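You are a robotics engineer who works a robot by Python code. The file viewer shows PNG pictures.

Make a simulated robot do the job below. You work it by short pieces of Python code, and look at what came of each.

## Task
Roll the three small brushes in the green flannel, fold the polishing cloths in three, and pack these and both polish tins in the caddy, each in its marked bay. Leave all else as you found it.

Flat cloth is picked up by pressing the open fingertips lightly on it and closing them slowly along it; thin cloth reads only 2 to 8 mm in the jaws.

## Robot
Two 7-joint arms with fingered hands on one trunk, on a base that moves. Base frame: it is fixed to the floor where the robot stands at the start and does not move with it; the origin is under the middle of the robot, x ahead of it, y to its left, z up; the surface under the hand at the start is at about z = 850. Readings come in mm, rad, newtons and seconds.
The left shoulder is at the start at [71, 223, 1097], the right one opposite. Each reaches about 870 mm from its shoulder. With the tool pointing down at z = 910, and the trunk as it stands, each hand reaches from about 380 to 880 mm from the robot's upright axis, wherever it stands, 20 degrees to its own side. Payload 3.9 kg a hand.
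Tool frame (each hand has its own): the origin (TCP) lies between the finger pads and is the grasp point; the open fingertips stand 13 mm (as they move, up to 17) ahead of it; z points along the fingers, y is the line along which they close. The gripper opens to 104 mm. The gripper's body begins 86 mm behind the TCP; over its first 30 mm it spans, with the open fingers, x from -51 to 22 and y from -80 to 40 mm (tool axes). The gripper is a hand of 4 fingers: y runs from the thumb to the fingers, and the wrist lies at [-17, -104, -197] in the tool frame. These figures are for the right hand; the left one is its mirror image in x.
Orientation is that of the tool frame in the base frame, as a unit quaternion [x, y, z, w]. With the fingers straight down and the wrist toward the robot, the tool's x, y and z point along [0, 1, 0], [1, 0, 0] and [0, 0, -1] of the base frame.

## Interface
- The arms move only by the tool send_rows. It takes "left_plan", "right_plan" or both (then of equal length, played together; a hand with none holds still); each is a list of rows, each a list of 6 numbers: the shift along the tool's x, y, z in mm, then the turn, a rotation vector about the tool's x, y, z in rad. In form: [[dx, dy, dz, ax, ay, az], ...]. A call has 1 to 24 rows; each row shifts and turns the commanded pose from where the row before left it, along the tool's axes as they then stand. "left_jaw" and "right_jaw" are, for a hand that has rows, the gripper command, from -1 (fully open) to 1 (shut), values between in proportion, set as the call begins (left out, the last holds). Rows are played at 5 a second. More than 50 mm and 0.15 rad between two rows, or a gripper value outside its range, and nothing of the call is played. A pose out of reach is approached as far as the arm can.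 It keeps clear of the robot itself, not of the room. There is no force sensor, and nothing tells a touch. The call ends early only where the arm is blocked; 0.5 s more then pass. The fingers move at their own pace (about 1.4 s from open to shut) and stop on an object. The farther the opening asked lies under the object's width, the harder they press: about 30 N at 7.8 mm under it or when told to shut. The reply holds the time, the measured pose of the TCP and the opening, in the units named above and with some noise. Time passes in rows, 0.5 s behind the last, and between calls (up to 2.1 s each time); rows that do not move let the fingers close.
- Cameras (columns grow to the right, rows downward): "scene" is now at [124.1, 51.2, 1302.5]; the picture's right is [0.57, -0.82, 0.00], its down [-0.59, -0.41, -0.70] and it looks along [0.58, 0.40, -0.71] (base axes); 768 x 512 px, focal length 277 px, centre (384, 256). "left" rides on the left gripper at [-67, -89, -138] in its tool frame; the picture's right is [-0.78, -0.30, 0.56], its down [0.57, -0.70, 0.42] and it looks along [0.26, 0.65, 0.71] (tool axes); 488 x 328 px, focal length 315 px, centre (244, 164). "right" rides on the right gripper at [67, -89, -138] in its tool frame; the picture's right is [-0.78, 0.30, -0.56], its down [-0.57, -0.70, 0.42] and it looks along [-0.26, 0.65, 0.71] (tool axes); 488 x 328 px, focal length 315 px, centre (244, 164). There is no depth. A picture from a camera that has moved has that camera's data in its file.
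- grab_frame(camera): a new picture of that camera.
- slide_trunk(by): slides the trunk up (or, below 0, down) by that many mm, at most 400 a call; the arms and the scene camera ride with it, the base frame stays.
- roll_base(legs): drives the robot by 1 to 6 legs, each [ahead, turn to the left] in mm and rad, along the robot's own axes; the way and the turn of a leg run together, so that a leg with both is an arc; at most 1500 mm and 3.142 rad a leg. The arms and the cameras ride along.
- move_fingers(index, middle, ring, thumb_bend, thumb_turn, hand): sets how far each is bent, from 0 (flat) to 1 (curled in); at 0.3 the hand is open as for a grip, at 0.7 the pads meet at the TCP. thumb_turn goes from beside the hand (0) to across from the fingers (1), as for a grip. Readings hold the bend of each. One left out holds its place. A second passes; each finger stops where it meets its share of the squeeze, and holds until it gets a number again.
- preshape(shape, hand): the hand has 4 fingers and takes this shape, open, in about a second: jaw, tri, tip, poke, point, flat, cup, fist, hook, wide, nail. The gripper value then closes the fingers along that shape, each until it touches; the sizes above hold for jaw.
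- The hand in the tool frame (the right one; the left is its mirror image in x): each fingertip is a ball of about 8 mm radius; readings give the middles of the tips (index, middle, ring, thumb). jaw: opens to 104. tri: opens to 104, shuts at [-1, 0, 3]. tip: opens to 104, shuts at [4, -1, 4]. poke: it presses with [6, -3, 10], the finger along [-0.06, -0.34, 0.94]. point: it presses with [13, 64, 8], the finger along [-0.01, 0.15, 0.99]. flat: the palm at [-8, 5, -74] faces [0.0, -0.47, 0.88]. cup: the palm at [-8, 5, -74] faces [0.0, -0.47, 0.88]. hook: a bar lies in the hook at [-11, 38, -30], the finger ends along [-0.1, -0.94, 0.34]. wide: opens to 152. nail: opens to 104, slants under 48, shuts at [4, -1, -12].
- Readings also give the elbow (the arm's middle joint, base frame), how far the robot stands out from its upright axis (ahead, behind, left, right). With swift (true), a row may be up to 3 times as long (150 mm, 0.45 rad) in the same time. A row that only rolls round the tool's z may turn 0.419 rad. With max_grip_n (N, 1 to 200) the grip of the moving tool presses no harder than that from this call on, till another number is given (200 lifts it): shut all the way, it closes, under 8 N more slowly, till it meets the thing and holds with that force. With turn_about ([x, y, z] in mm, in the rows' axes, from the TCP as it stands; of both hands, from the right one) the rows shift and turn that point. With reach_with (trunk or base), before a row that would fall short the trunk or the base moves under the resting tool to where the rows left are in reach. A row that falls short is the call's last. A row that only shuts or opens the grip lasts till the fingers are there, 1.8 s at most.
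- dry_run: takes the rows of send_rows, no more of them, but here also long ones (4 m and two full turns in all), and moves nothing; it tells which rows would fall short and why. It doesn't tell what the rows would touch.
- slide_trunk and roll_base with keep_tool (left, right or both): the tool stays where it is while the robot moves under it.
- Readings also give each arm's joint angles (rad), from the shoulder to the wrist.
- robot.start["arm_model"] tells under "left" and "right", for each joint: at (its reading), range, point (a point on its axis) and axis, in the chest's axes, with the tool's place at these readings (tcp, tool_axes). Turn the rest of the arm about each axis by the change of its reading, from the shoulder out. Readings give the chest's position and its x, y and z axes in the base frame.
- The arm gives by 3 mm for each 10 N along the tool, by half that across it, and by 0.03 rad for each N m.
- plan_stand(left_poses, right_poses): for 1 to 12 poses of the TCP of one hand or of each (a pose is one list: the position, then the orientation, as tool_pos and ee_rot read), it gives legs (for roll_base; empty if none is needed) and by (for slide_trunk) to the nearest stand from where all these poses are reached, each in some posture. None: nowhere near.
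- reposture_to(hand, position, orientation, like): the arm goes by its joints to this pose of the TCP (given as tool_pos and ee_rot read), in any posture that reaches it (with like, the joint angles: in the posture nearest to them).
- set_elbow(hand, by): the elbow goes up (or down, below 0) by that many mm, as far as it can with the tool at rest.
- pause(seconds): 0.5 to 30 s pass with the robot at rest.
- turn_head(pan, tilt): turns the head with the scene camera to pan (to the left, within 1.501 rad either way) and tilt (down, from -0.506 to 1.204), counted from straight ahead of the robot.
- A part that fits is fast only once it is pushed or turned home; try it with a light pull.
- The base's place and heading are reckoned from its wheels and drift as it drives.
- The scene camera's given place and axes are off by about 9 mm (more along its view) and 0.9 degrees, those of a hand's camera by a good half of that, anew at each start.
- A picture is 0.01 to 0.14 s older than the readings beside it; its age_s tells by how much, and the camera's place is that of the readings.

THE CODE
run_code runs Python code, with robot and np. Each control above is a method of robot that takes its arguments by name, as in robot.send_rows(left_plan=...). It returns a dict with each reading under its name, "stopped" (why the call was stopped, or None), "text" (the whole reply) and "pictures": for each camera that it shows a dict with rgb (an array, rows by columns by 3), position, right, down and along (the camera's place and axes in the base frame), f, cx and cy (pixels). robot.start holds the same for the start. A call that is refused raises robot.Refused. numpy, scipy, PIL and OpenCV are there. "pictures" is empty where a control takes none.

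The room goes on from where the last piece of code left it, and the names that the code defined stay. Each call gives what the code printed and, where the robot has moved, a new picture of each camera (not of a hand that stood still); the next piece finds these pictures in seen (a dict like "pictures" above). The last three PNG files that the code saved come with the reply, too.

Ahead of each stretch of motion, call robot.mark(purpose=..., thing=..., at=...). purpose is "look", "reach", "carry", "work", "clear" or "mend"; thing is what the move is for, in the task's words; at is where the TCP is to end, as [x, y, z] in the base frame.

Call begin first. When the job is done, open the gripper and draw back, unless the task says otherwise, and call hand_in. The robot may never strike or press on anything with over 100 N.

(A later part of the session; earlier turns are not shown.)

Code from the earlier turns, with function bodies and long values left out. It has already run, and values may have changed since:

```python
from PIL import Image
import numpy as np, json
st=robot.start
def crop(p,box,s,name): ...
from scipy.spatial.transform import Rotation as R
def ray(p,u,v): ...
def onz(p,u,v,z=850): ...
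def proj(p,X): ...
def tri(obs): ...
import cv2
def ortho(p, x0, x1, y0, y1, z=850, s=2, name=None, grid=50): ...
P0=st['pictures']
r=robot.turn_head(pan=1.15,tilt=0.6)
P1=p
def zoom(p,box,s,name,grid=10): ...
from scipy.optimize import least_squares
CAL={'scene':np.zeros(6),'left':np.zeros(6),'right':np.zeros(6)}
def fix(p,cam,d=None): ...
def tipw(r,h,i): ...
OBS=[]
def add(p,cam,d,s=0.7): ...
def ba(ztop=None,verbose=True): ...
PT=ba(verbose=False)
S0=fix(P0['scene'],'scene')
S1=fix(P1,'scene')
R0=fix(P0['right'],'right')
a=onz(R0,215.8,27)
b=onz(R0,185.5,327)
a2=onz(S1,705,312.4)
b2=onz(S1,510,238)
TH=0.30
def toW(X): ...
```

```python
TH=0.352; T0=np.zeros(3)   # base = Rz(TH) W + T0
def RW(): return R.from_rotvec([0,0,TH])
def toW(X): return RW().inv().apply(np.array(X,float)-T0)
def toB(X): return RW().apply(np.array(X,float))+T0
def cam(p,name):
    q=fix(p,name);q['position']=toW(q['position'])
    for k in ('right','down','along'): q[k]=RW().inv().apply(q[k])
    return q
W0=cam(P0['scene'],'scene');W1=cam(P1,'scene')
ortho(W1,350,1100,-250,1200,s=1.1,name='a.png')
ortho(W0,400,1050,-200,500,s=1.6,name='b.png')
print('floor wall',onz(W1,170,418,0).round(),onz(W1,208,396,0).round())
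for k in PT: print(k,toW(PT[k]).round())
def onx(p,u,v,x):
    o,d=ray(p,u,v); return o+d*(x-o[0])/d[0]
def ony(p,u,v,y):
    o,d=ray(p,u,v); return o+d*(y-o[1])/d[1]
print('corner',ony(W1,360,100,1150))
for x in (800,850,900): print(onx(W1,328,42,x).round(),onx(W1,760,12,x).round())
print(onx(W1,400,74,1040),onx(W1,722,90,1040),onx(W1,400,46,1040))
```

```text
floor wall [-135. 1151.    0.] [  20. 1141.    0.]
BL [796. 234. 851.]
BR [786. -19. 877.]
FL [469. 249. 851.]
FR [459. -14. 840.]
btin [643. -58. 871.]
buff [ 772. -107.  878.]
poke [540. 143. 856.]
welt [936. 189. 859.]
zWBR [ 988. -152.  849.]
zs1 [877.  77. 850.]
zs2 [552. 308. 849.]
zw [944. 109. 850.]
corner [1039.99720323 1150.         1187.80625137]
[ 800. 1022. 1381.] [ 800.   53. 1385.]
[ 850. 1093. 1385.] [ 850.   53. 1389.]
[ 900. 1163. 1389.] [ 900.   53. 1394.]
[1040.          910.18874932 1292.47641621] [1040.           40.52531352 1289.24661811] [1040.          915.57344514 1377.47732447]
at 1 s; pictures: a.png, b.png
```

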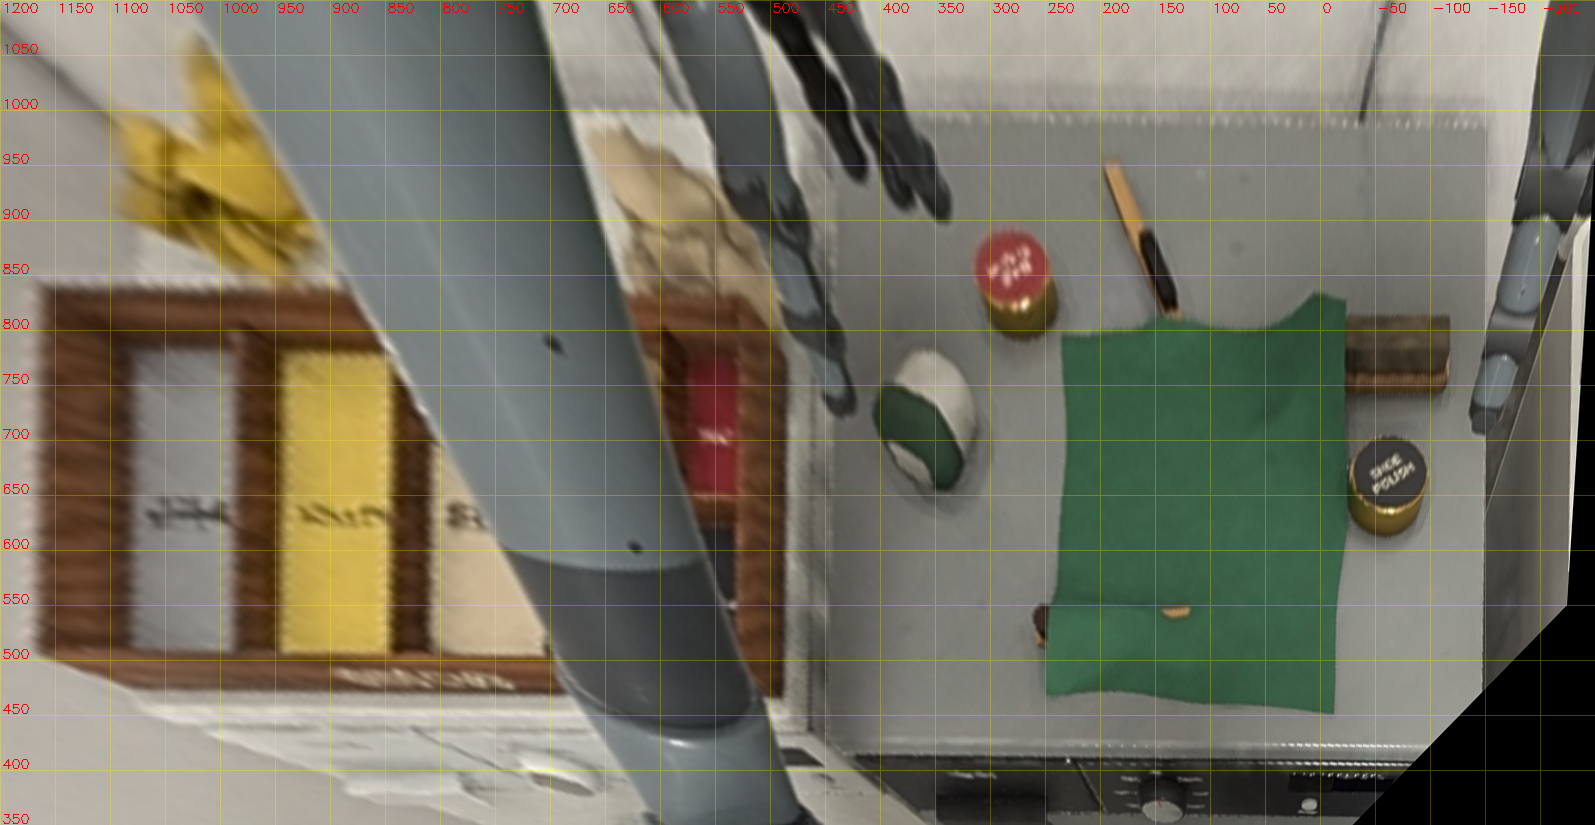

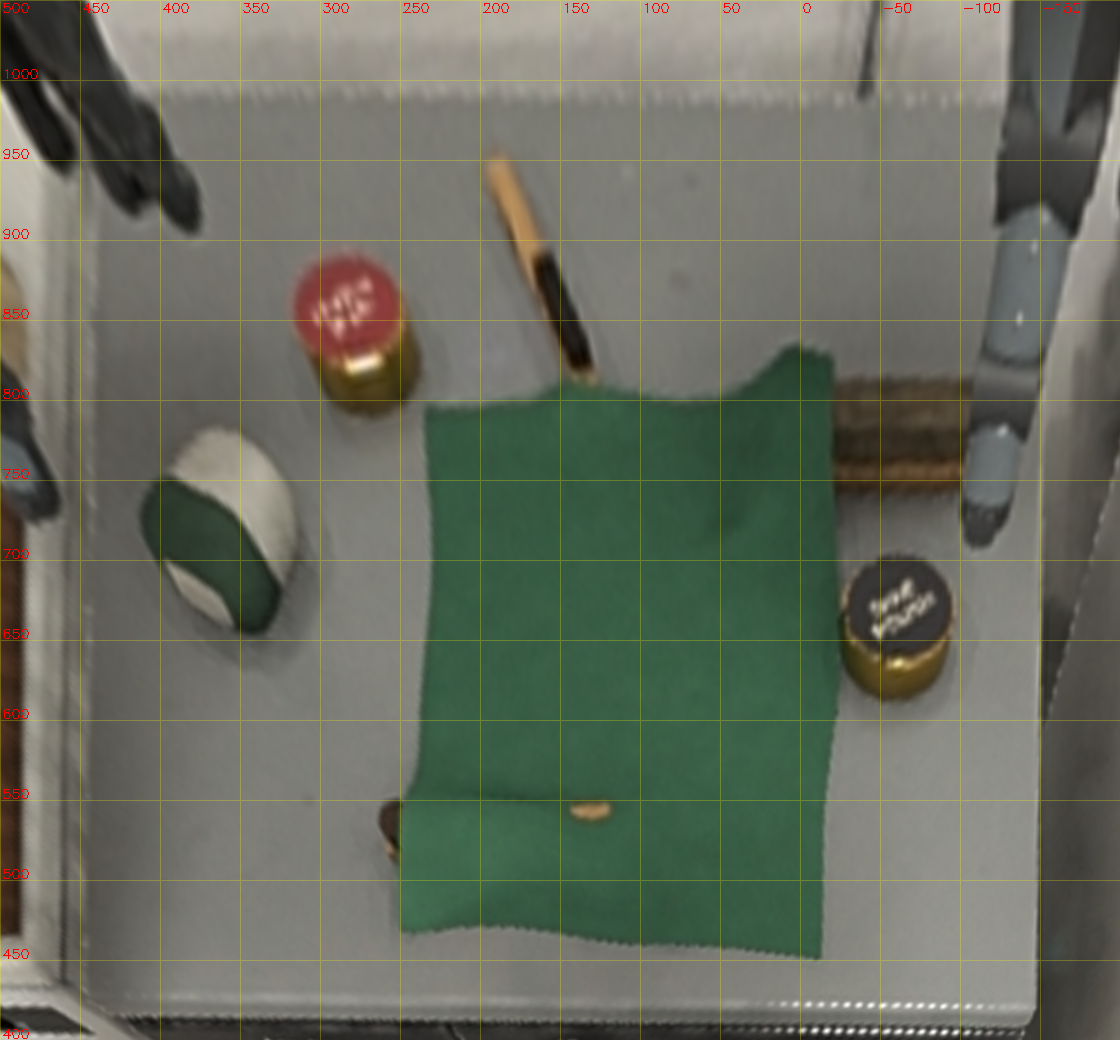

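```python
from scipy.spatial.transform import Slerp
AM=st['arm_model']
LAST=r
def upd(r):
    global LAST
    if 'left_tool_pos' in r: LAST=r
    return r
def fk(h,q,r=None,full=False):
    m=AM[h]; Rm=np.eye(3); t=np.zeros(3); pts=[];axs=[]
    for i in range(7):
        p=np.array(m['point'][i]);a=np.array(m['axis'][i]);a=a/np.linalg.norm(a)
        pts.append(Rm@p+t);axs.append(Rm@a)
        Ri=R.from_rotvec(a*(q[i]-m['at'][i])).as_matrix()
        t=t+Rm@(p-Ri@p);Rm=Rm@Ri
    P=Rm@np.array(m['tcp'])+t; A=Rm@np.array(m['tool_axes']).T
    return (P,A,np.array(pts),np.array(axs)) if full else (P,A)
DOWN=R.from_matrix(np.array([[0,1,0],[1,0,0],[0,0,-1]]).T)
def ori(yaw=0,pitch=0,roll=0):
    # degrees. yaw: about W z (0 = wrist toward robot); pitch>0: fingers point forward (along tool y); roll>0: fingers point to the left
    return R.from_euler('z',yaw,degrees=True)*R.from_euler('x',roll,degrees=True)*R.from_euler('y',-pitch,degrees=True)*DOWN
def pose(h,r=None):
    r=r or LAST
    return toW(r[h+'_tool_pos']),RW().inv()*R.from_quat(r[h+'_ee_rot'])
def ik(h,P,O,base=(0,0,0),zc=1096.3,q0=None,n=12,seed=0):
    # base: x,y,heading in W
    Rb=R.from_rotvec([0,0,base[2]]); Pc=Rb.inv().apply(np.array(P,float)-[base[0],base[1],zc]); Oc=(Rb.inv()*O).as_matrix()
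    lo,hi=np.array(AM[h]['range']).T; rng=np.random.default_rng(seed); out=[]
    for k in range(n):
        q=np.array(q0,float) if (q0 is not None and k==0) else lo+(hi-lo)*rng.uniform(.15,.85,7)
        for it in range(80):
            p,A,pts,ax=fk(h,q,full=True)
            e=np.r_[(Pc-p)/300,R.from_matrix(Oc@A.T).as_rotvec()]
            if np.linalg.norm(e)<1e-3: break
            J=np.vstack([np.cross(ax,p-pts).T/300,ax.T])
            dq=J.T@np.linalg.solve(J@J.T+1e-3*np.eye(6),e); dq*=min(1,0.4/np.abs(dq).max())
            q=np.clip(q+dq,lo+.03,hi-.03)
        if np.linalg.norm(e)<2e-3: out.append((q,Rb.apply(pts[3])+[base[0],base[1],zc],np.minimum(q-lo,hi-q).min()))
    return out
for h in ('left','right'): print(h,pose(h)[0].round(),fk(h,LAST[h+'_joint angles'])[0].round())
d=robot.dry_run(left_plan=[[0,100,150,0,0,0]]); print(d)
for h,P,O in [('right',(760,-65,865),ori(0)),('left',(525,255,865),ori(0,0,-25)),('left',(870,158,860),ori(-65)),('right',(870,158,860),ori(115)),('left',(470,205,860),ori(-20)),('right',(470,25,860),ori(20))]:
    print(h,P)
    for q,e,m in ik(h,P,O,base=(0,0,0.1)): print('   ',q.round(2),e.round(),round(m,2))
```

```text
left [ 546.  263. 1041.] [422. 435. -56.]
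right [ 500.  -76. 1072.] [495. 100. -25.]
{'stopped': None, 'text': 'every row is in reach\nleft fingertips at the last pose, as now bent (base frame): [[581.0, 423.0, 888.0], [582.0, 446.0, 887.0], [582.0, 470.0, 891.0], [462.0, 435.0, 890.0]]', 'every row is in reach': '', 'left fingertips at the last pose, as now bent (base frame)': [[581.0, 423.0, 888.0], [582.0, 446.0, 887.0], [582.0, 470.0, 891.0], [462.0, 435.0, 890.0]], 'pictures': {}}
right (760, -65, 865)
    [ 2.04  0.53 -2.54  1.37  1.7  -0.39  1.37] [ 374. -194. 1243.] 0.03
    [ 0.95 -0.14  0.2   1.09 -0.3  -1.35  0.26] [ 331. -115.  945.] 0.26
    [ 1.24  0.72 -0.97  1.01 -2.19  1.11 -2.48] [ 386. -294. 1068.] 0.52
    [ 1.09 -0.34  0.63  1.05 -0.63 -1.25  0.08] [323. -64. 974.] 0.07
    [ 1.59  0.82 -1.76  1.38  1.16 -0.86  1.26] [ 387. -292. 1150.] 0.8
left (525, 255, 865)
    [ 0.22  0.49  0.2   1.86 -2.24  1.47 -2.97] [129. 374. 857.] 0.03
    [ 2.12 -0.31  2.44  1.87 -0.95 -1.38 -1.21] [ 305.   68. 1188.] 0.09
    [-1.1   2.35  0.59  1.88 -0.15  0.11  2.65] [ 150.  461. 1224.] 0.05
    [ 0.22  0.49  0.2   1.86 -2.24  1.47 -2.97] [128. 374. 857.] 0.03
    [ 0.22  0.48  0.2   1.86 -2.24  1.47 -2.97] [129. 374. 857.] 0.03
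    [ 0.29  1.14 -0.24  1.83 -1.79  0.97 -2.71] [111. 491. 986.] 0.29
    [ 0.34 -0.1   0.24  2.09  0.35 -1.79  0.09] [173. 212. 833.] 0.22
    [ 1.21  1.64 -1.54  2.23  1.1  -0.42  1.21] [ 128.  506. 1159.] 0.29
    [ 1.97  1.51 -2.49  1.93 -0.58  0.12  2.97] [ 161.  478. 1225.] 0.03
left (870, 158, 860)
right (870, 158, 860)
left (470, 205, 860)
    [ 0.27  0.85 -0.14  2.11 -2.23  1.41 -2.97] [127. 447. 920.] 0.03
    [ 0.18  0.11  0.18  2.19 -2.72  1.78  2.78] [127. 270. 819.] 0.14
    [ 0.27  0.85 -0.14  2.11 -2.23  1.41 -2.97] [127. 447. 920.] 0.03
    [ 0.42  1.17 -0.36  2.1  -2.05  1.18 -2.8 ] [ 134.  492. 1001.] 0.2
    [ 0.18  0.42 -0.26  2.35  0.47 -1.68  0.2 ] [118. 344. 839.] 0.16
    [ 0.17  0.15 -0.2   2.32  0.28 -1.78 -0.01] [123. 271. 818.] 0.2
    [ 0.68  1.45 -0.9   2.43  0.86 -0.96  0.88] [ 134.  509. 1083.] 0.08
right (470, 25, 860)
    [ 1.19  1.   -1.12  2.12 -2.23  1.3  -1.98] [ 353. -368. 1086.] 0.4
    [ 0.41  0.34 -0.37  2.18 -2.83  1.76 -2.71] [ 247. -276.  856.] 0.03
    [ 0.41  0.34 -0.37  2.18 -2.83  1.76 -2.71] [ 247. -276.  855.] 0.03
    [ 1.04  0.95 -0.97  2.12 -2.29  1.39 -2.06] [ 346. -369. 1048.] 0.39
    [ 0.37  0.28 -0.72  2.25  0.08 -1.78  0.68] [ 228. -254.  840.] 0.23
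    [ 0.07 -0.37 -0.55  2.13 -0.45 -1.7   0.06] [121. -91. 835.] 0.03
    [ 0.93  0.93 -1.17  2.37  0.58 -1.46  1.34] [ 333. -372. 1015.] 0.15
at 1 s; pictures: scene
```

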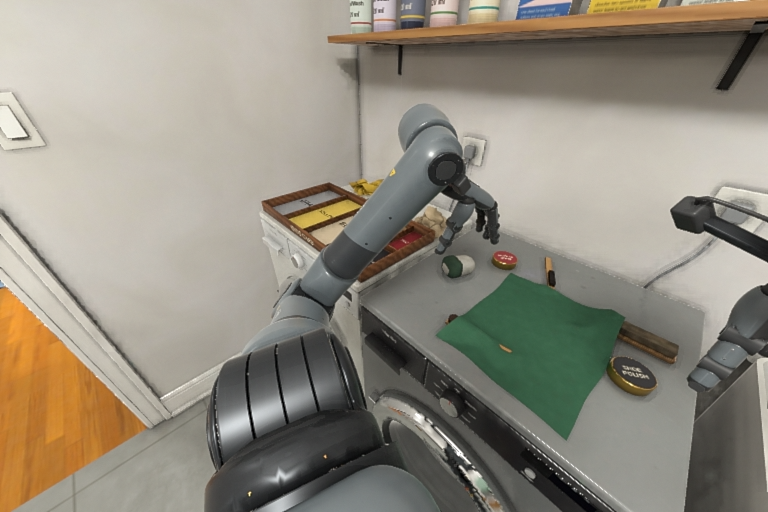

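```python
zoom(P0['scene'],(260,320,480,512),5,'a.png')
WL0=cam(P0['left'],'left');WR0=cam(P0['right'],'right')
im=np.hstack([zoom(P0['scene'],(305,235,345,280),12,None),zoom(P1,(430,300,470,345),12,None),zoom(P0['left'],(355,260,400,305),12,None)])
Image.fromarray(im).save('b.png')
for z in (150,200,300):
    print(z,[onz(S0,u,v,z)[:2].round() for u,v in [(356,467),(375,466),(395,476),(410,490),(425,505)]])
```

```text
150 [array([194., 195.]), array([232., 145.]), array([248.,  75.]), array([246.,  17.]), array([242., -40.])]
200 [array([191., 189.]), array([227., 141.]), array([243.,  74.]), array([241.,  18.]), array([237., -36.])]
300 [array([185., 177.]), array([218., 133.]), array([232.,  72.]), array([230.,  21.]), array([226., -28.])]
at 1 s; pictures: a.png, b.png
```

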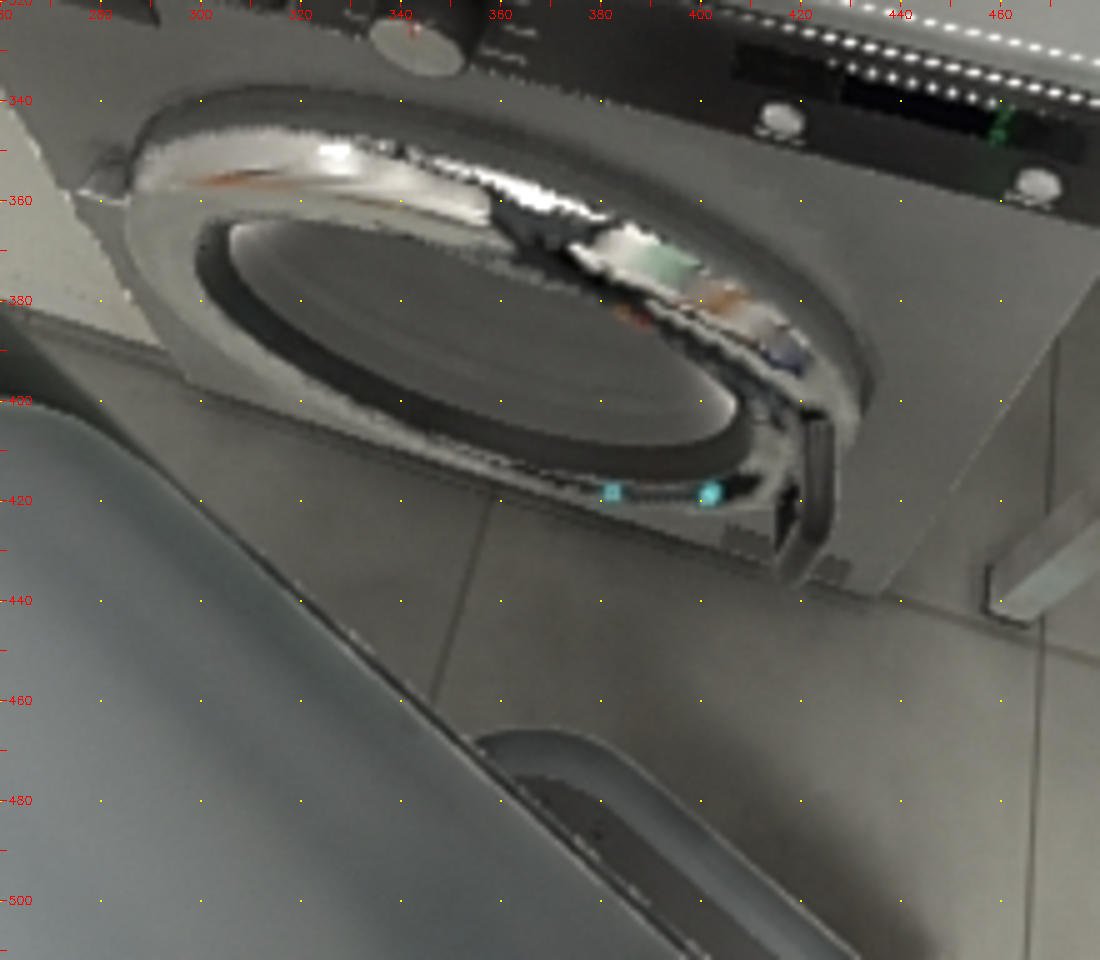

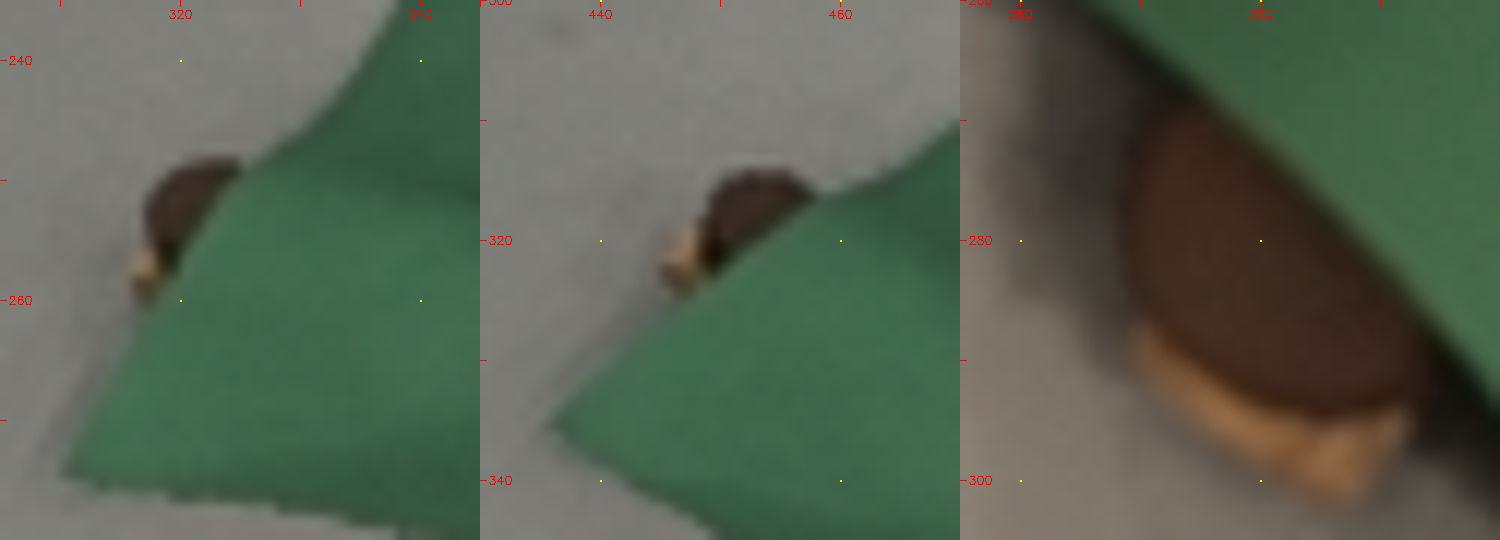

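```python
from scipy.interpolate import PchipInterpolator, CubicSpline
print(tri([(WL0,381.5,281),(W0,322.5,252.2),(W1,454.3,318)]))
print(tri([(WL0,388,302),(W0,317,260.5),(W1,447,324.8)]))
CMD={}
def sync(h=None):
    for k in (['left','right'] if h is None else [h]): CMD[k]=pose(k)
def ypr(O):
    e=(O*DOWN.inv()).as_euler('ZXY',degrees=True); return np.array([e[0],-e[2],e[1]])
def show(r=None):
    r=r or LAST
    if r.get('stopped'): print('STOPPED',r['stopped'])
    for h in ('left','right'):
        P,O=pose(h,r); e=(P-CMD[h][0]).round(1) if h in CMD else ''
        print(h,P.round(1),'ypr',ypr(O).round(1),'err',e,'open',r[h+'_opening'],r[h+'_shape'],'bend',r[h+'_bend'],'\n    q',np.round(r[h+'_joint angles'],2),'elb',toW(r[h+'_elbow']).round())
    b=r['robot x, y, heading']; print('t',r['time_s'],'base',toW([b[0],b[1],0])[:2].round(),round(b[2]-TH,3),'chest z',r['chest position'][2])
def tips(h,r=None):
    r=r or LAST; P,O=pose(h,r); return P+O.apply(r[h+'_fingertips'])
def build(keys,v=35,w=0.11,nmin=1):
    # keys: {hand:[(P,O),...]} same count; returns {hand:[(P,O)...]} per row, eased
    hs=list(keys); K=len(keys[hs[0]])
    seq={h:[CMD[h]]+[(np.array(P,float),O) for P,O in keys[h]] for h in hs}
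    vs=np.broadcast_to(v,K)
    dur=np.array([max(max(np.linalg.norm(seq[h][i+1][0]-seq[h][i][0])/vs[i],(seq[h][i][1].inv()*seq[h][i+1][1]).magnitude()/w,0.05) for h in hs) for i in range(K)])
    T=np.r_[0,np.cumsum(dur)]; n=max(nmin,int(np.ceil(T[-1]+(1.0 if T[-1]>2 else 0))))
    while True:
        wt=np.ones(n)
        if n>3: wt[0]=wt[-1]=0.5
        ts=np.cumsum(wt)/wt.sum()*T[-1]; ts[-1]=T[-1]
        out={};ok=True
        for h in hs:
            Ps=np.array([s[0] for s in seq[h]])
            f=PchipInterpolator(T,Ps) if K>1 else (lambda t,Ps=Ps:Ps[0]+np.outer(t/T[-1],Ps[1]-Ps[0]))
            Os=Slerp(T,R.concatenate([s[1] for s in seq[h]]))(np.minimum(ts,T[-1]))
            out[h]=list(zip(f(ts),Os))
            rr=np.array(rows(h,out[h]))
            if np.linalg.norm(rr[:,:3],axis=1).max()>49 or np.linalg.norm(rr[:,3:],axis=1).max()>0.147: ok=False
        if ok: return out
        n+=1
def rows(h,ps):
    P,O=CMD[h];out=[]
    for P2,O2 in ps:
        out.append([float(a) for a in np.r_[O.inv().apply(P2-P),(O.inv()*O2).as_rotvec()]]);P,O=P2,O2
    return out
def play(ps,jaw=None,quiet=False,**kw):
    hs=list(ps); n=len(ps[hs[0]]); jaw=jaw or {}
    for i in range(0,n,24):
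        a={h+'_plan':rows(h,ps[h][i:i+24]) for h in hs}
        if i==0: a.update({h+'_jaw':float(jaw[h]) for h in jaw})
        r=upd(robot.send_rows(**a,**kw))
        if r['stopped']:
            print('STOPPED:',r['stopped']); 
            for h in hs: sync(h)
            show(); raise RuntimeError('stopped')
        for h in hs: CMD[h]=ps[h][i:i+24][-1]
    if not quiet: show()
    return r
def go(left=None,right=None,v=35,w=0.11,nmin=1,lj=None,rj=None,quiet=False,**kw):
    keys={h:k for h,k in (('left',left),('right',right)) if k is not None}
    return play(build(keys,v,w,nmin),{h:j for h,j in (('left',lj),('right',rj)) if j is not None},quiet,**kw)
def dry(left=None,right=None):
    keys={h:k for h,k in (('left',left),('right',right)) if k is not None}
    d=robot.dry_run(**{h+'_plan':rows(h,[(np.array(P,float),O) for P,O in keys[h]]) for h in keys})
    print('\n'.join(l for l in d['text'].split('\n') if 'fingertips at' not in l))
def mark(purpose,thing,at): robot.mark(purpose=purpose,thing=thing,at=[float(a) for a in toB(at)])
def J(opening): return float(np.clip(1-2*opening/104,-1,1))
RAW={}
def snap(name):
    p=robot.grab_frame(camera=name)['pictures'][name]; q=cam(p,name); q['raw']=p; q['cam']=name; return q
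mark('reach','small brushes',(760,-65,900))
r=upd(robot.roll_base(legs=[[50,0.48]])); sync(); show()
r=upd(robot.turn_head(pan=0.08,tilt=0.85))
```

```text
(array([520.75313524, 241.43761151, 869.63502997]), [array([-0.1, -0.6]), array([-0.2, -0.2]), array([-0.1,  0.3])])
(array([511.02516317, 252.26974051, 848.86896555]), [array([ 0.4, -1.3]), array([0.4, 0.1]), array([-0.9, -0.4])])
left [ 408.5  484.6 1041.6] ypr [ 8. -0.  0.] err [0. 0. 0.] open 103.6 jaw bend [0.3, 0.3, 0.3, 0.3, 0.98] 
    q [ 0.06  0.99  0.69  2.3   1.2  -1.9   0.33] elb [ 91. 479. 958.]
right [ 526.5  163.1 1072.8] ypr [ 8.  -0.1 -0.1] err [0. 0. 0.] open 103.4 jaw bend [0.3, 0.3, 0.3, 0.3, 0.98] 
    q [ 1.85  0.63 -1.14  1.59 -1.85  1.63 -1.82] elb [ 439. -209. 1228.]
t 3.5 base [49. -8.] 0.137 chest z 1097.3
at 5 s; pictures: scene, right, left
```

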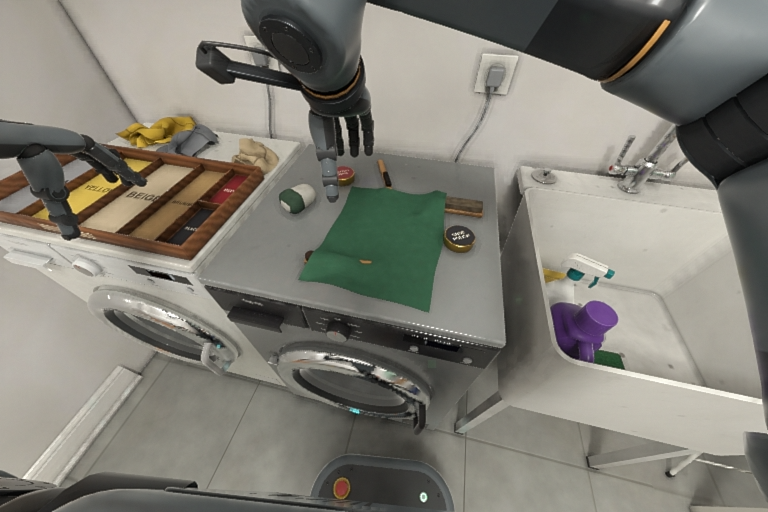

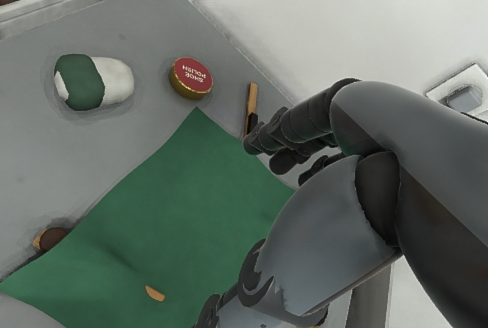

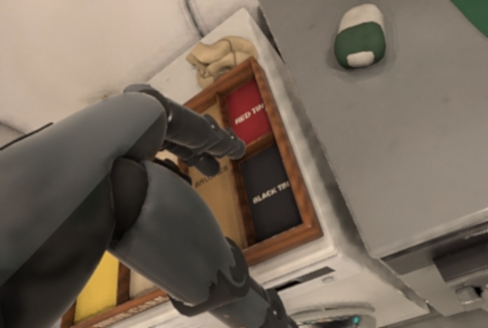

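```python
P2={k:seen[k] for k in seen}; r2=LAST
zoom(P2['scene'],(0,100,310,280),5,'a.png')
zoom(P2['scene'],(270,140,520,360),5,'b.png')
zoom(P2['right'],(0,30,300,328),4,'c.png')
```

```text
at 5 s; pictures: a.png, b.png, c.png
```

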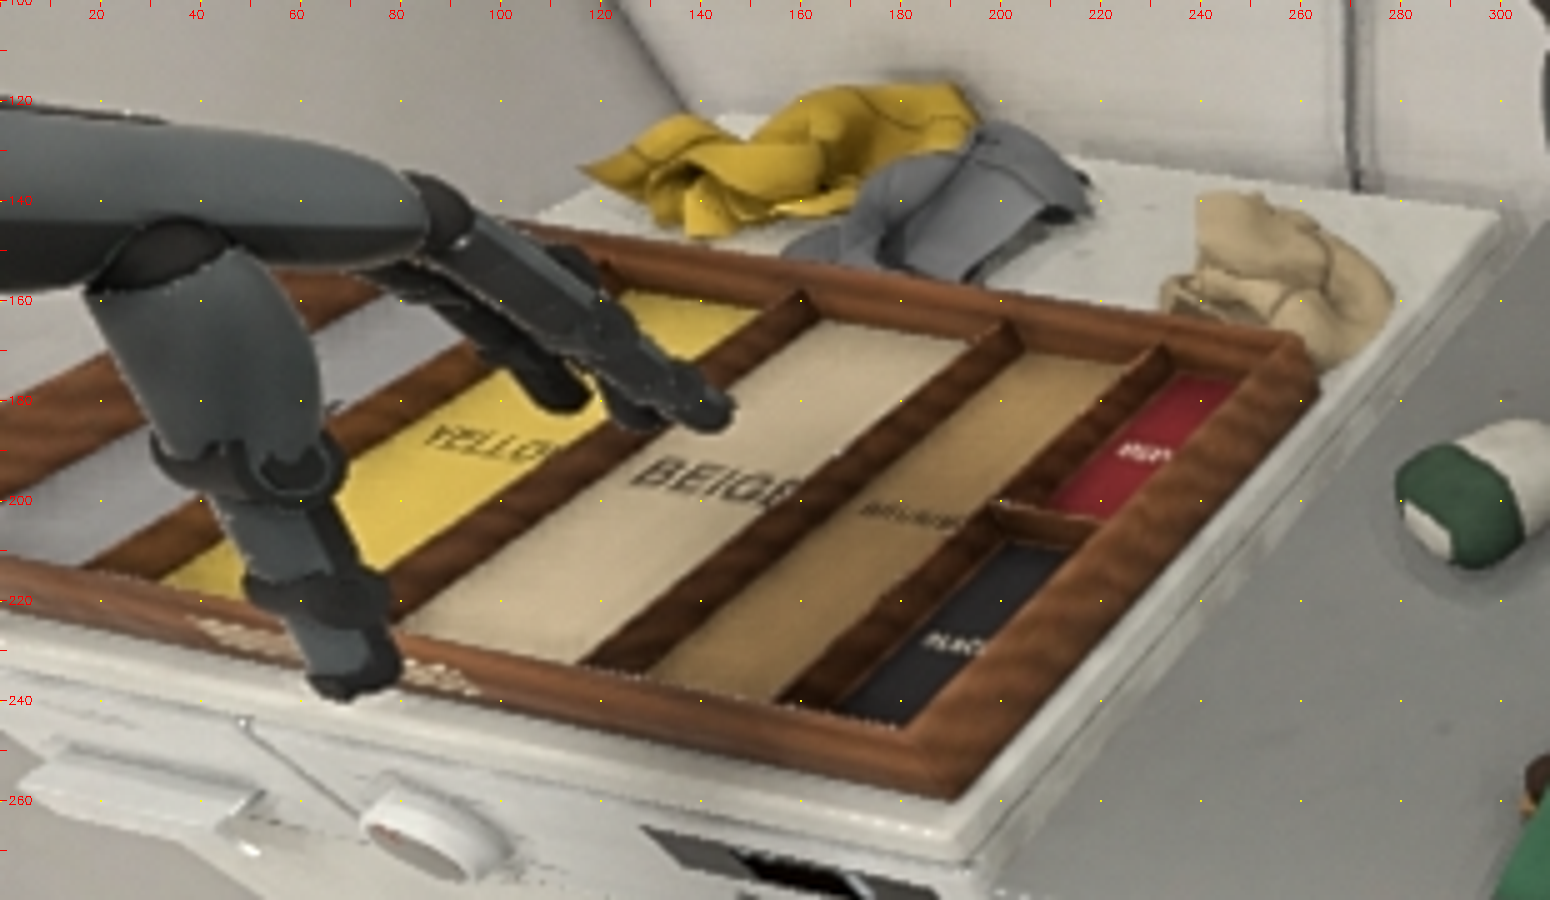

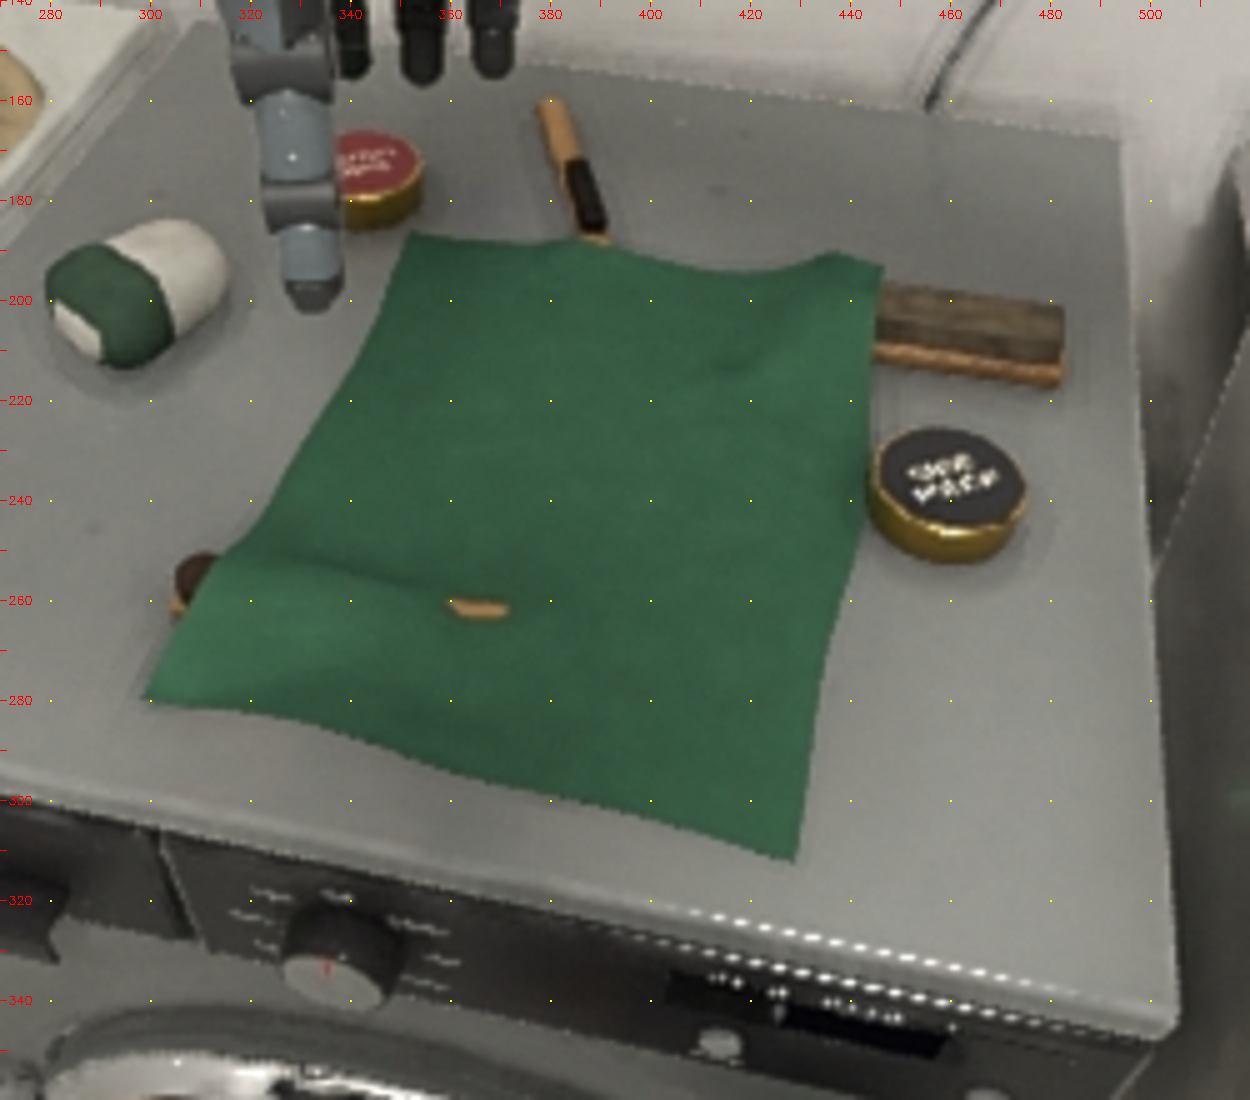

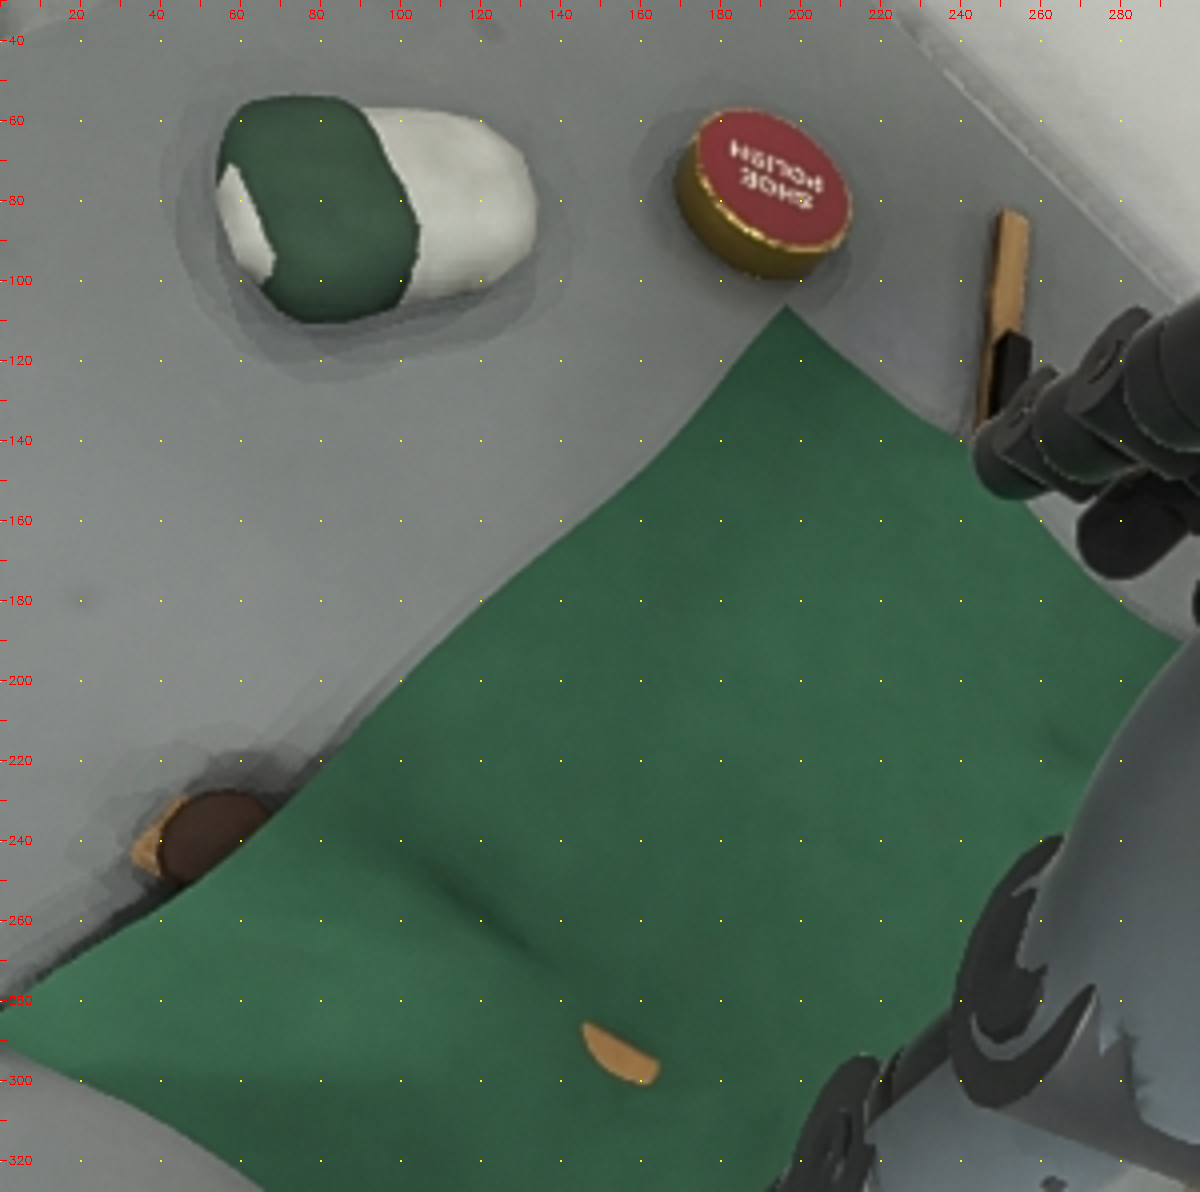

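```python
zoom(P2['left'],(150,0,488,328),4,'a.png')
```

```text
at 5 s; pictures: a.png
```

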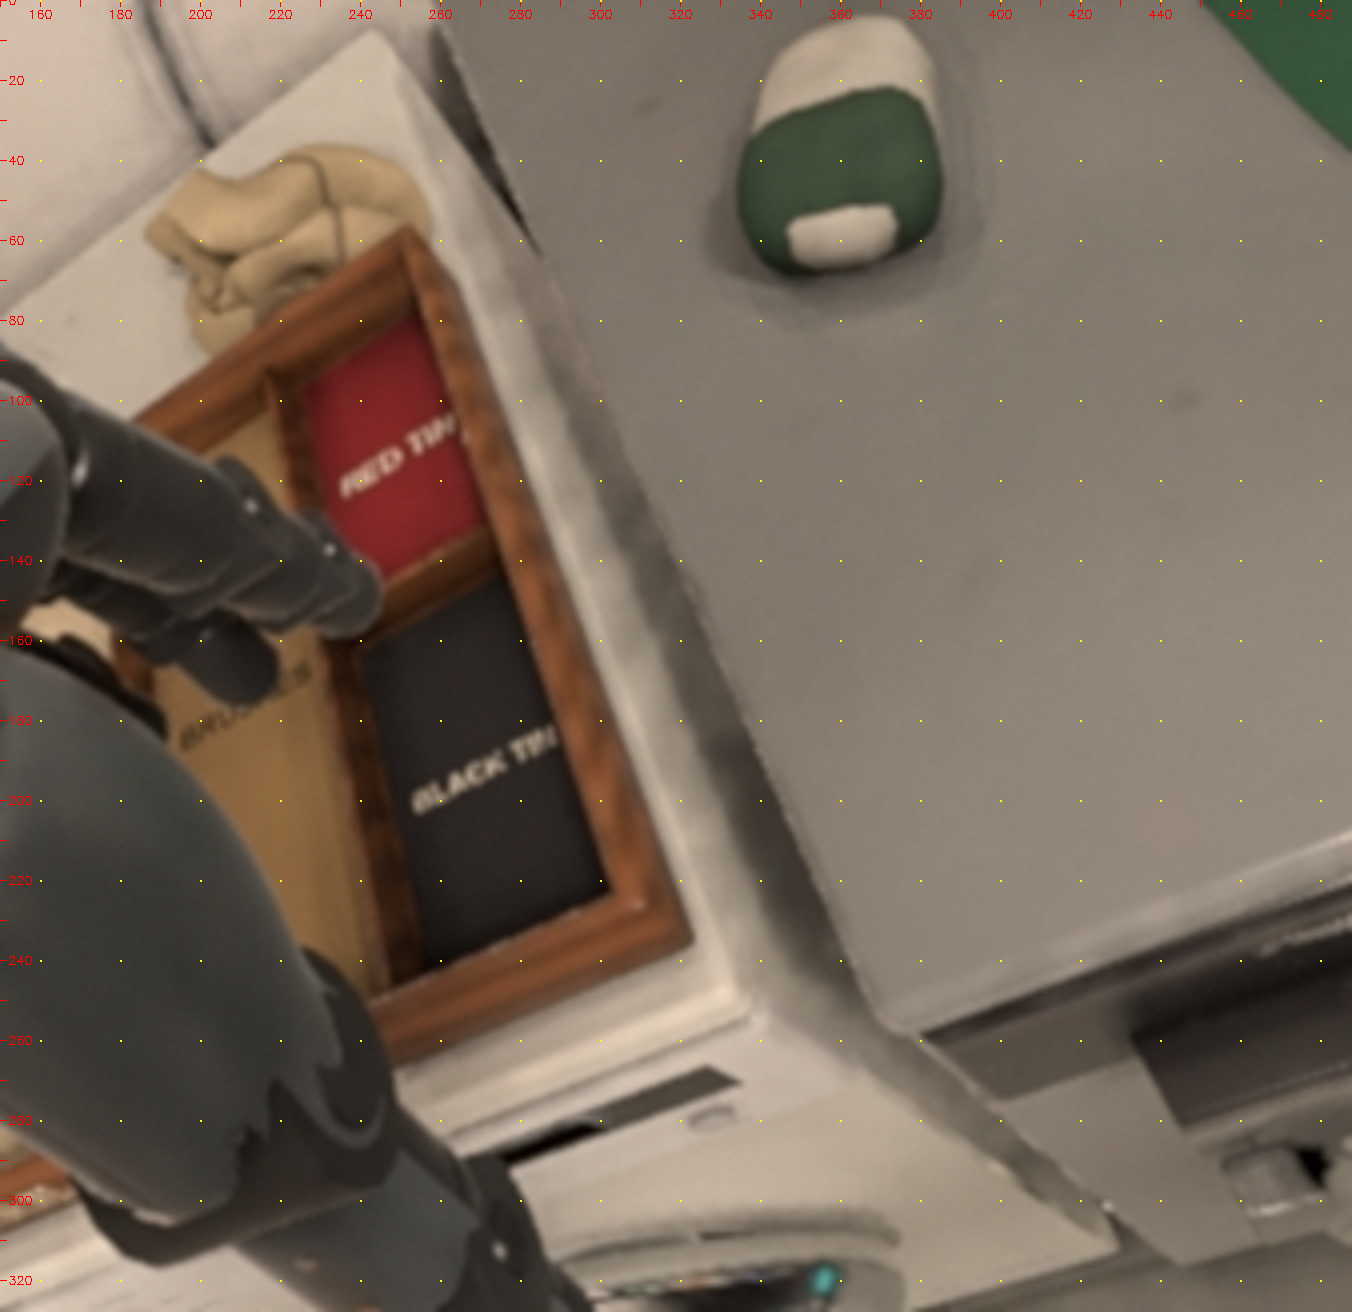

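```python
TH0=0.352
OBS=[o+(0,) for o in OBS] if len(OBS[0])==6 else OBS
STAND=1; DR={0:np.zeros(3),1:np.zeros(3)}
def add(p,cam,d,s=0.7):
    for k,(u,v) in d.items(): OBS.append((p,cam,k,u,v,s,STAND))
def addtip(p,cam,r,h,i,u,v,s=1.5): OBS.append((p,cam,tipw(r,h,i),u,v,s,STAND))
add(P2['scene'],'scene',dict(FL=(298.4,280.2),FR=(429,312.4),BL=(352,186),BR=(446.6,193),poke=(359.6,259.8),btin=(459.6,235.6),welt=(380,160),zWBR=(493.8,168),zs1=(413.4,178),zw=(406.2,164.2),zs2=(288.6,245.6),buff=(482.6,201.4),
    cFRb=(191,260),cFRt=(183,246),cBRt=(260,166.5),dBR=(299.6,142),redFL=(210,200.5),redBL=(235.2,174.6),blkBL=(201,208.4),zs3=(None,None)) and dict(FL=(298.4,280.2),FR=(429,312.4),BL=(352,186),BR=(446.6,193),poke=(359.6,259.8),btin=(459.6,235.6),welt=(380,160),zWBR=(493.8,168),zs1=(413.4,178),zw=(406.2,164.2),zs2=(288.6,245.6),buff=(482.6,201.4),cFRb=(191,260),cBRt=(260,166.5),dBR=(299.6,142),redBL=(235.2,174.6),blkBL=(201,208.4),divT=(232.4,169)))
add(P2['right'],'right',dict(BL=(196.5,106),poke=(145.5,285.5),welt=(253.5,83),zs2=(20.2,179.8),rtin=(193.5,74.8),zs3=(122.5,37.5)))
add(P2['left'],'left',dict(zs2=(446.5,99.5),cFRb=(323,235.5),cBRt=(252,56.5),dBR=(243.3,7.3),redBL=(225.3,96.5),blkBL=(240.3,162.5),divT=(217,92),zs3=(312,26)))
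add(P1,'scene',dict(rtin=(505,257.8))); OBS[-1]=OBS[-1][:6]+(0,)
add(P0['scene'],'scene',dict(rtin=(354.2,180.2))); OBS[-1]=OBS[-1][:6]+(0,)
addtip(P2['scene'],'scene',r2,'right',3,332.6,196.5); addtip(P2['scene'],'scene',r2,'right',1,354.4,152.4,1); addtip(P2['scene'],'scene',r2,'right',2,368.6,151.4,1)
addtip(P2['scene'],'scene',r2,'left',0,141.8,182.4)
addtip(P2['left'],'left',r2,'left',1,209.5,166.5)
def drift(q,d):
    Rz=R.from_rotvec([0,0,d[2]]); q=dict(q); q['position']=Rz.apply(q['position'])+[d[0],d[1],0]
    for k in ('right','down','along'): q[k]=Rz.apply(q[k])
    return q
def ba(ztop=None,verbose=True):
    global TH,T0
    ids=sorted({o[2] for o in OBS if isinstance(o[2],str)}); ns=max(DR)
    x0=[np.concatenate([CAL[c] for c in ('scene','left','right')]),[850.]]+[DR[i] for i in range(1,ns+1)]
    for k in ids:
        o=[o for o in OBS if isinstance(o[2],str) and o[2]==k][0]; x0.append(PT[k] if k in PT else onz(o[0],o[3],o[4],855))
    x0=np.concatenate(x0); ci={'scene':0,'left':6,'right':12}; b=19+3*ns; ix={k:b+3*i for i,k in enumerate(ids)}
    def f(x,det=False):
        res=[];cache={}
        for p,cam,k,u,v,s,sd in OBS:
            if id(p) not in cache:
                q=fix(p,cam,x[ci[cam]:ci[cam]+6]); cache[id(p)]=(q,drift(q,x[16+3*sd:19+3*sd]) if sd else q)
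            e=(proj(cache[id(p)][1],x[ix[k]:ix[k]+3]) if isinstance(k,str) else proj(cache[id(p)][0],k))-[u,v]; res+=list(e/s)
            if det and np.abs(e).max()>2*s: print('res',cam,sd,k,e.round(1))
        res+=list(x[0:6]/np.array([5,5,7,.009,.009,.009]))
        res+=list(x[6:12]/np.array([3,3,4,.0055,.0055,.0055]));res+=list(x[12:18]/np.array([3,3,4,.0055,.0055,.0055]))
        res.append((x[18]-850)/5 if ztop is None else (x[18]-ztop)/0.5)
        for i in range(1,ns+1): res+=list((x[16+3*i:19+3*i]-(x[13+3*i:16+3*i] if i>1 else 0))/np.array([15,15,0.03]))
        for k in ids:
            if k[0]=='z': res.append((x[ix[k]+2]-x[18])/0.5)
        return np.array(res)
    s=least_squares(f,x0,loss='soft_l1',x_scale='jac',max_nfev=40); x=s.x; f(x,True)
    for c in ci: CAL[c]=x[ci[c]:ci[c]+6].copy(); print(c,CAL[c][:3].round(1),np.degrees(CAL[c][3:]).round(2))
    for i in range(1,ns+1): DR[i]=x[16+3*i:19+3*i].copy()
    print('ztop',x[18],'drift',DR[STAND].round(4))
    for k in ids: PT[k]=x[ix[k]:ix[k]+3].copy()
    if verbose: print({k:PW(k).round().tolist() for k in ids})
def PW(k): return R.from_rotvec([0,0,-TH0]).apply(PT[k])
def setframe():
    # true base0 = Rz(d2) B + d ; W = Rz(-TH0) base0
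    global TH,T0
    cb={h:(toB(CMD[h][0]),RW()*CMD[h][1]) for h in CMD}
    d=DR[STAND]; TH=TH0-d[2]; T0=-R.from_rotvec([0,0,-d[2]]).apply([d[0],d[1],0])
    for h in cb: CMD[h]=(toW(cb[h][0]),RW().inv()*cb[h][1])
ba(); setframe(); show()
W2={k:cam(P2[k],k) for k in P2}
ortho(W2['scene'],400,1050,400,1150,z=868,s=1.6,name='a.png')
ortho(W2['right'],420,1000,50,450,z=850,s=2,name='b.png')
```

```text
scene [-2.6 -1.4 -2.5] [-0.26  0.63 -0.52]
left [-2.3 -2.4 -8.5] [-0.21 -0.17 -0.41]
right [ 0.6 -2.2  3.1] [-0.44  0.08  0.1 ]
ztop 851.2438994496034 drift [-0.7482  0.3414 -0.0111]
{'BL': [796.0, 235.0, 851.0], 'BR': [783.0, -19.0, 879.0], 'FL': [459.0, 244.0, 863.0], 'FR': [450.0, -13.0, 852.0], 'blkBL': [611.0, 563.0, 861.0], 'btin': [644.0, -58.0, 871.0], 'buff': [772.0, -108.0, 878.0], 'cBRt': [774.0, 485.0, 888.0], 'cFRb': [465.0, 488.0, 852.0], 'dBR': [1001.0, 478.0, 848.0], 'divT': [767.0, 569.0, 875.0], 'poke': [537.0, 143.0, 859.0], 'redBL': [760.0, 562.0, 862.0], 'rtin': [822.0, 270.0, 871.0], 'welt': [938.0, 189.0, 857.0], 'zWBR': [984.0, -153.0, 851.0], 'zs1': [874.0, 77.0, 851.0], 'zs2': [549.0, 308.0, 851.0], 'zs3': [798.0, 382.0, 851.0], 'zw': [942.0, 108.0, 851.0]}
left [ 412.9  480.3 1041.8] ypr [ 7.3 -0.   0. ] err [-0.4 -0.3  0.2] open 103.6 jaw bend [0.3, 0.3, 0.3, 0.3, 0.98] 
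    q [ 0.06  0.99  0.69  2.3   1.2  -1.9   0.33] elb [ 95. 478. 958.]
right [ 527.5  157.6 1072.9] ypr [ 7.3 -0.1 -0.1] err [-0.2 -0.2  0.1] open 103.4 jaw bend [0.3, 0.3, 0.3, 0.3, 0.98] 
    q [ 1.85  0.63 -1.14  1.59 -1.85  1.63 -1.82] elb [ 436. -213. 1228.]
t 5.2 base [48. -8.] 0.126 chest z 1097.3
at 5 s; pictures: a.png, b.png
```

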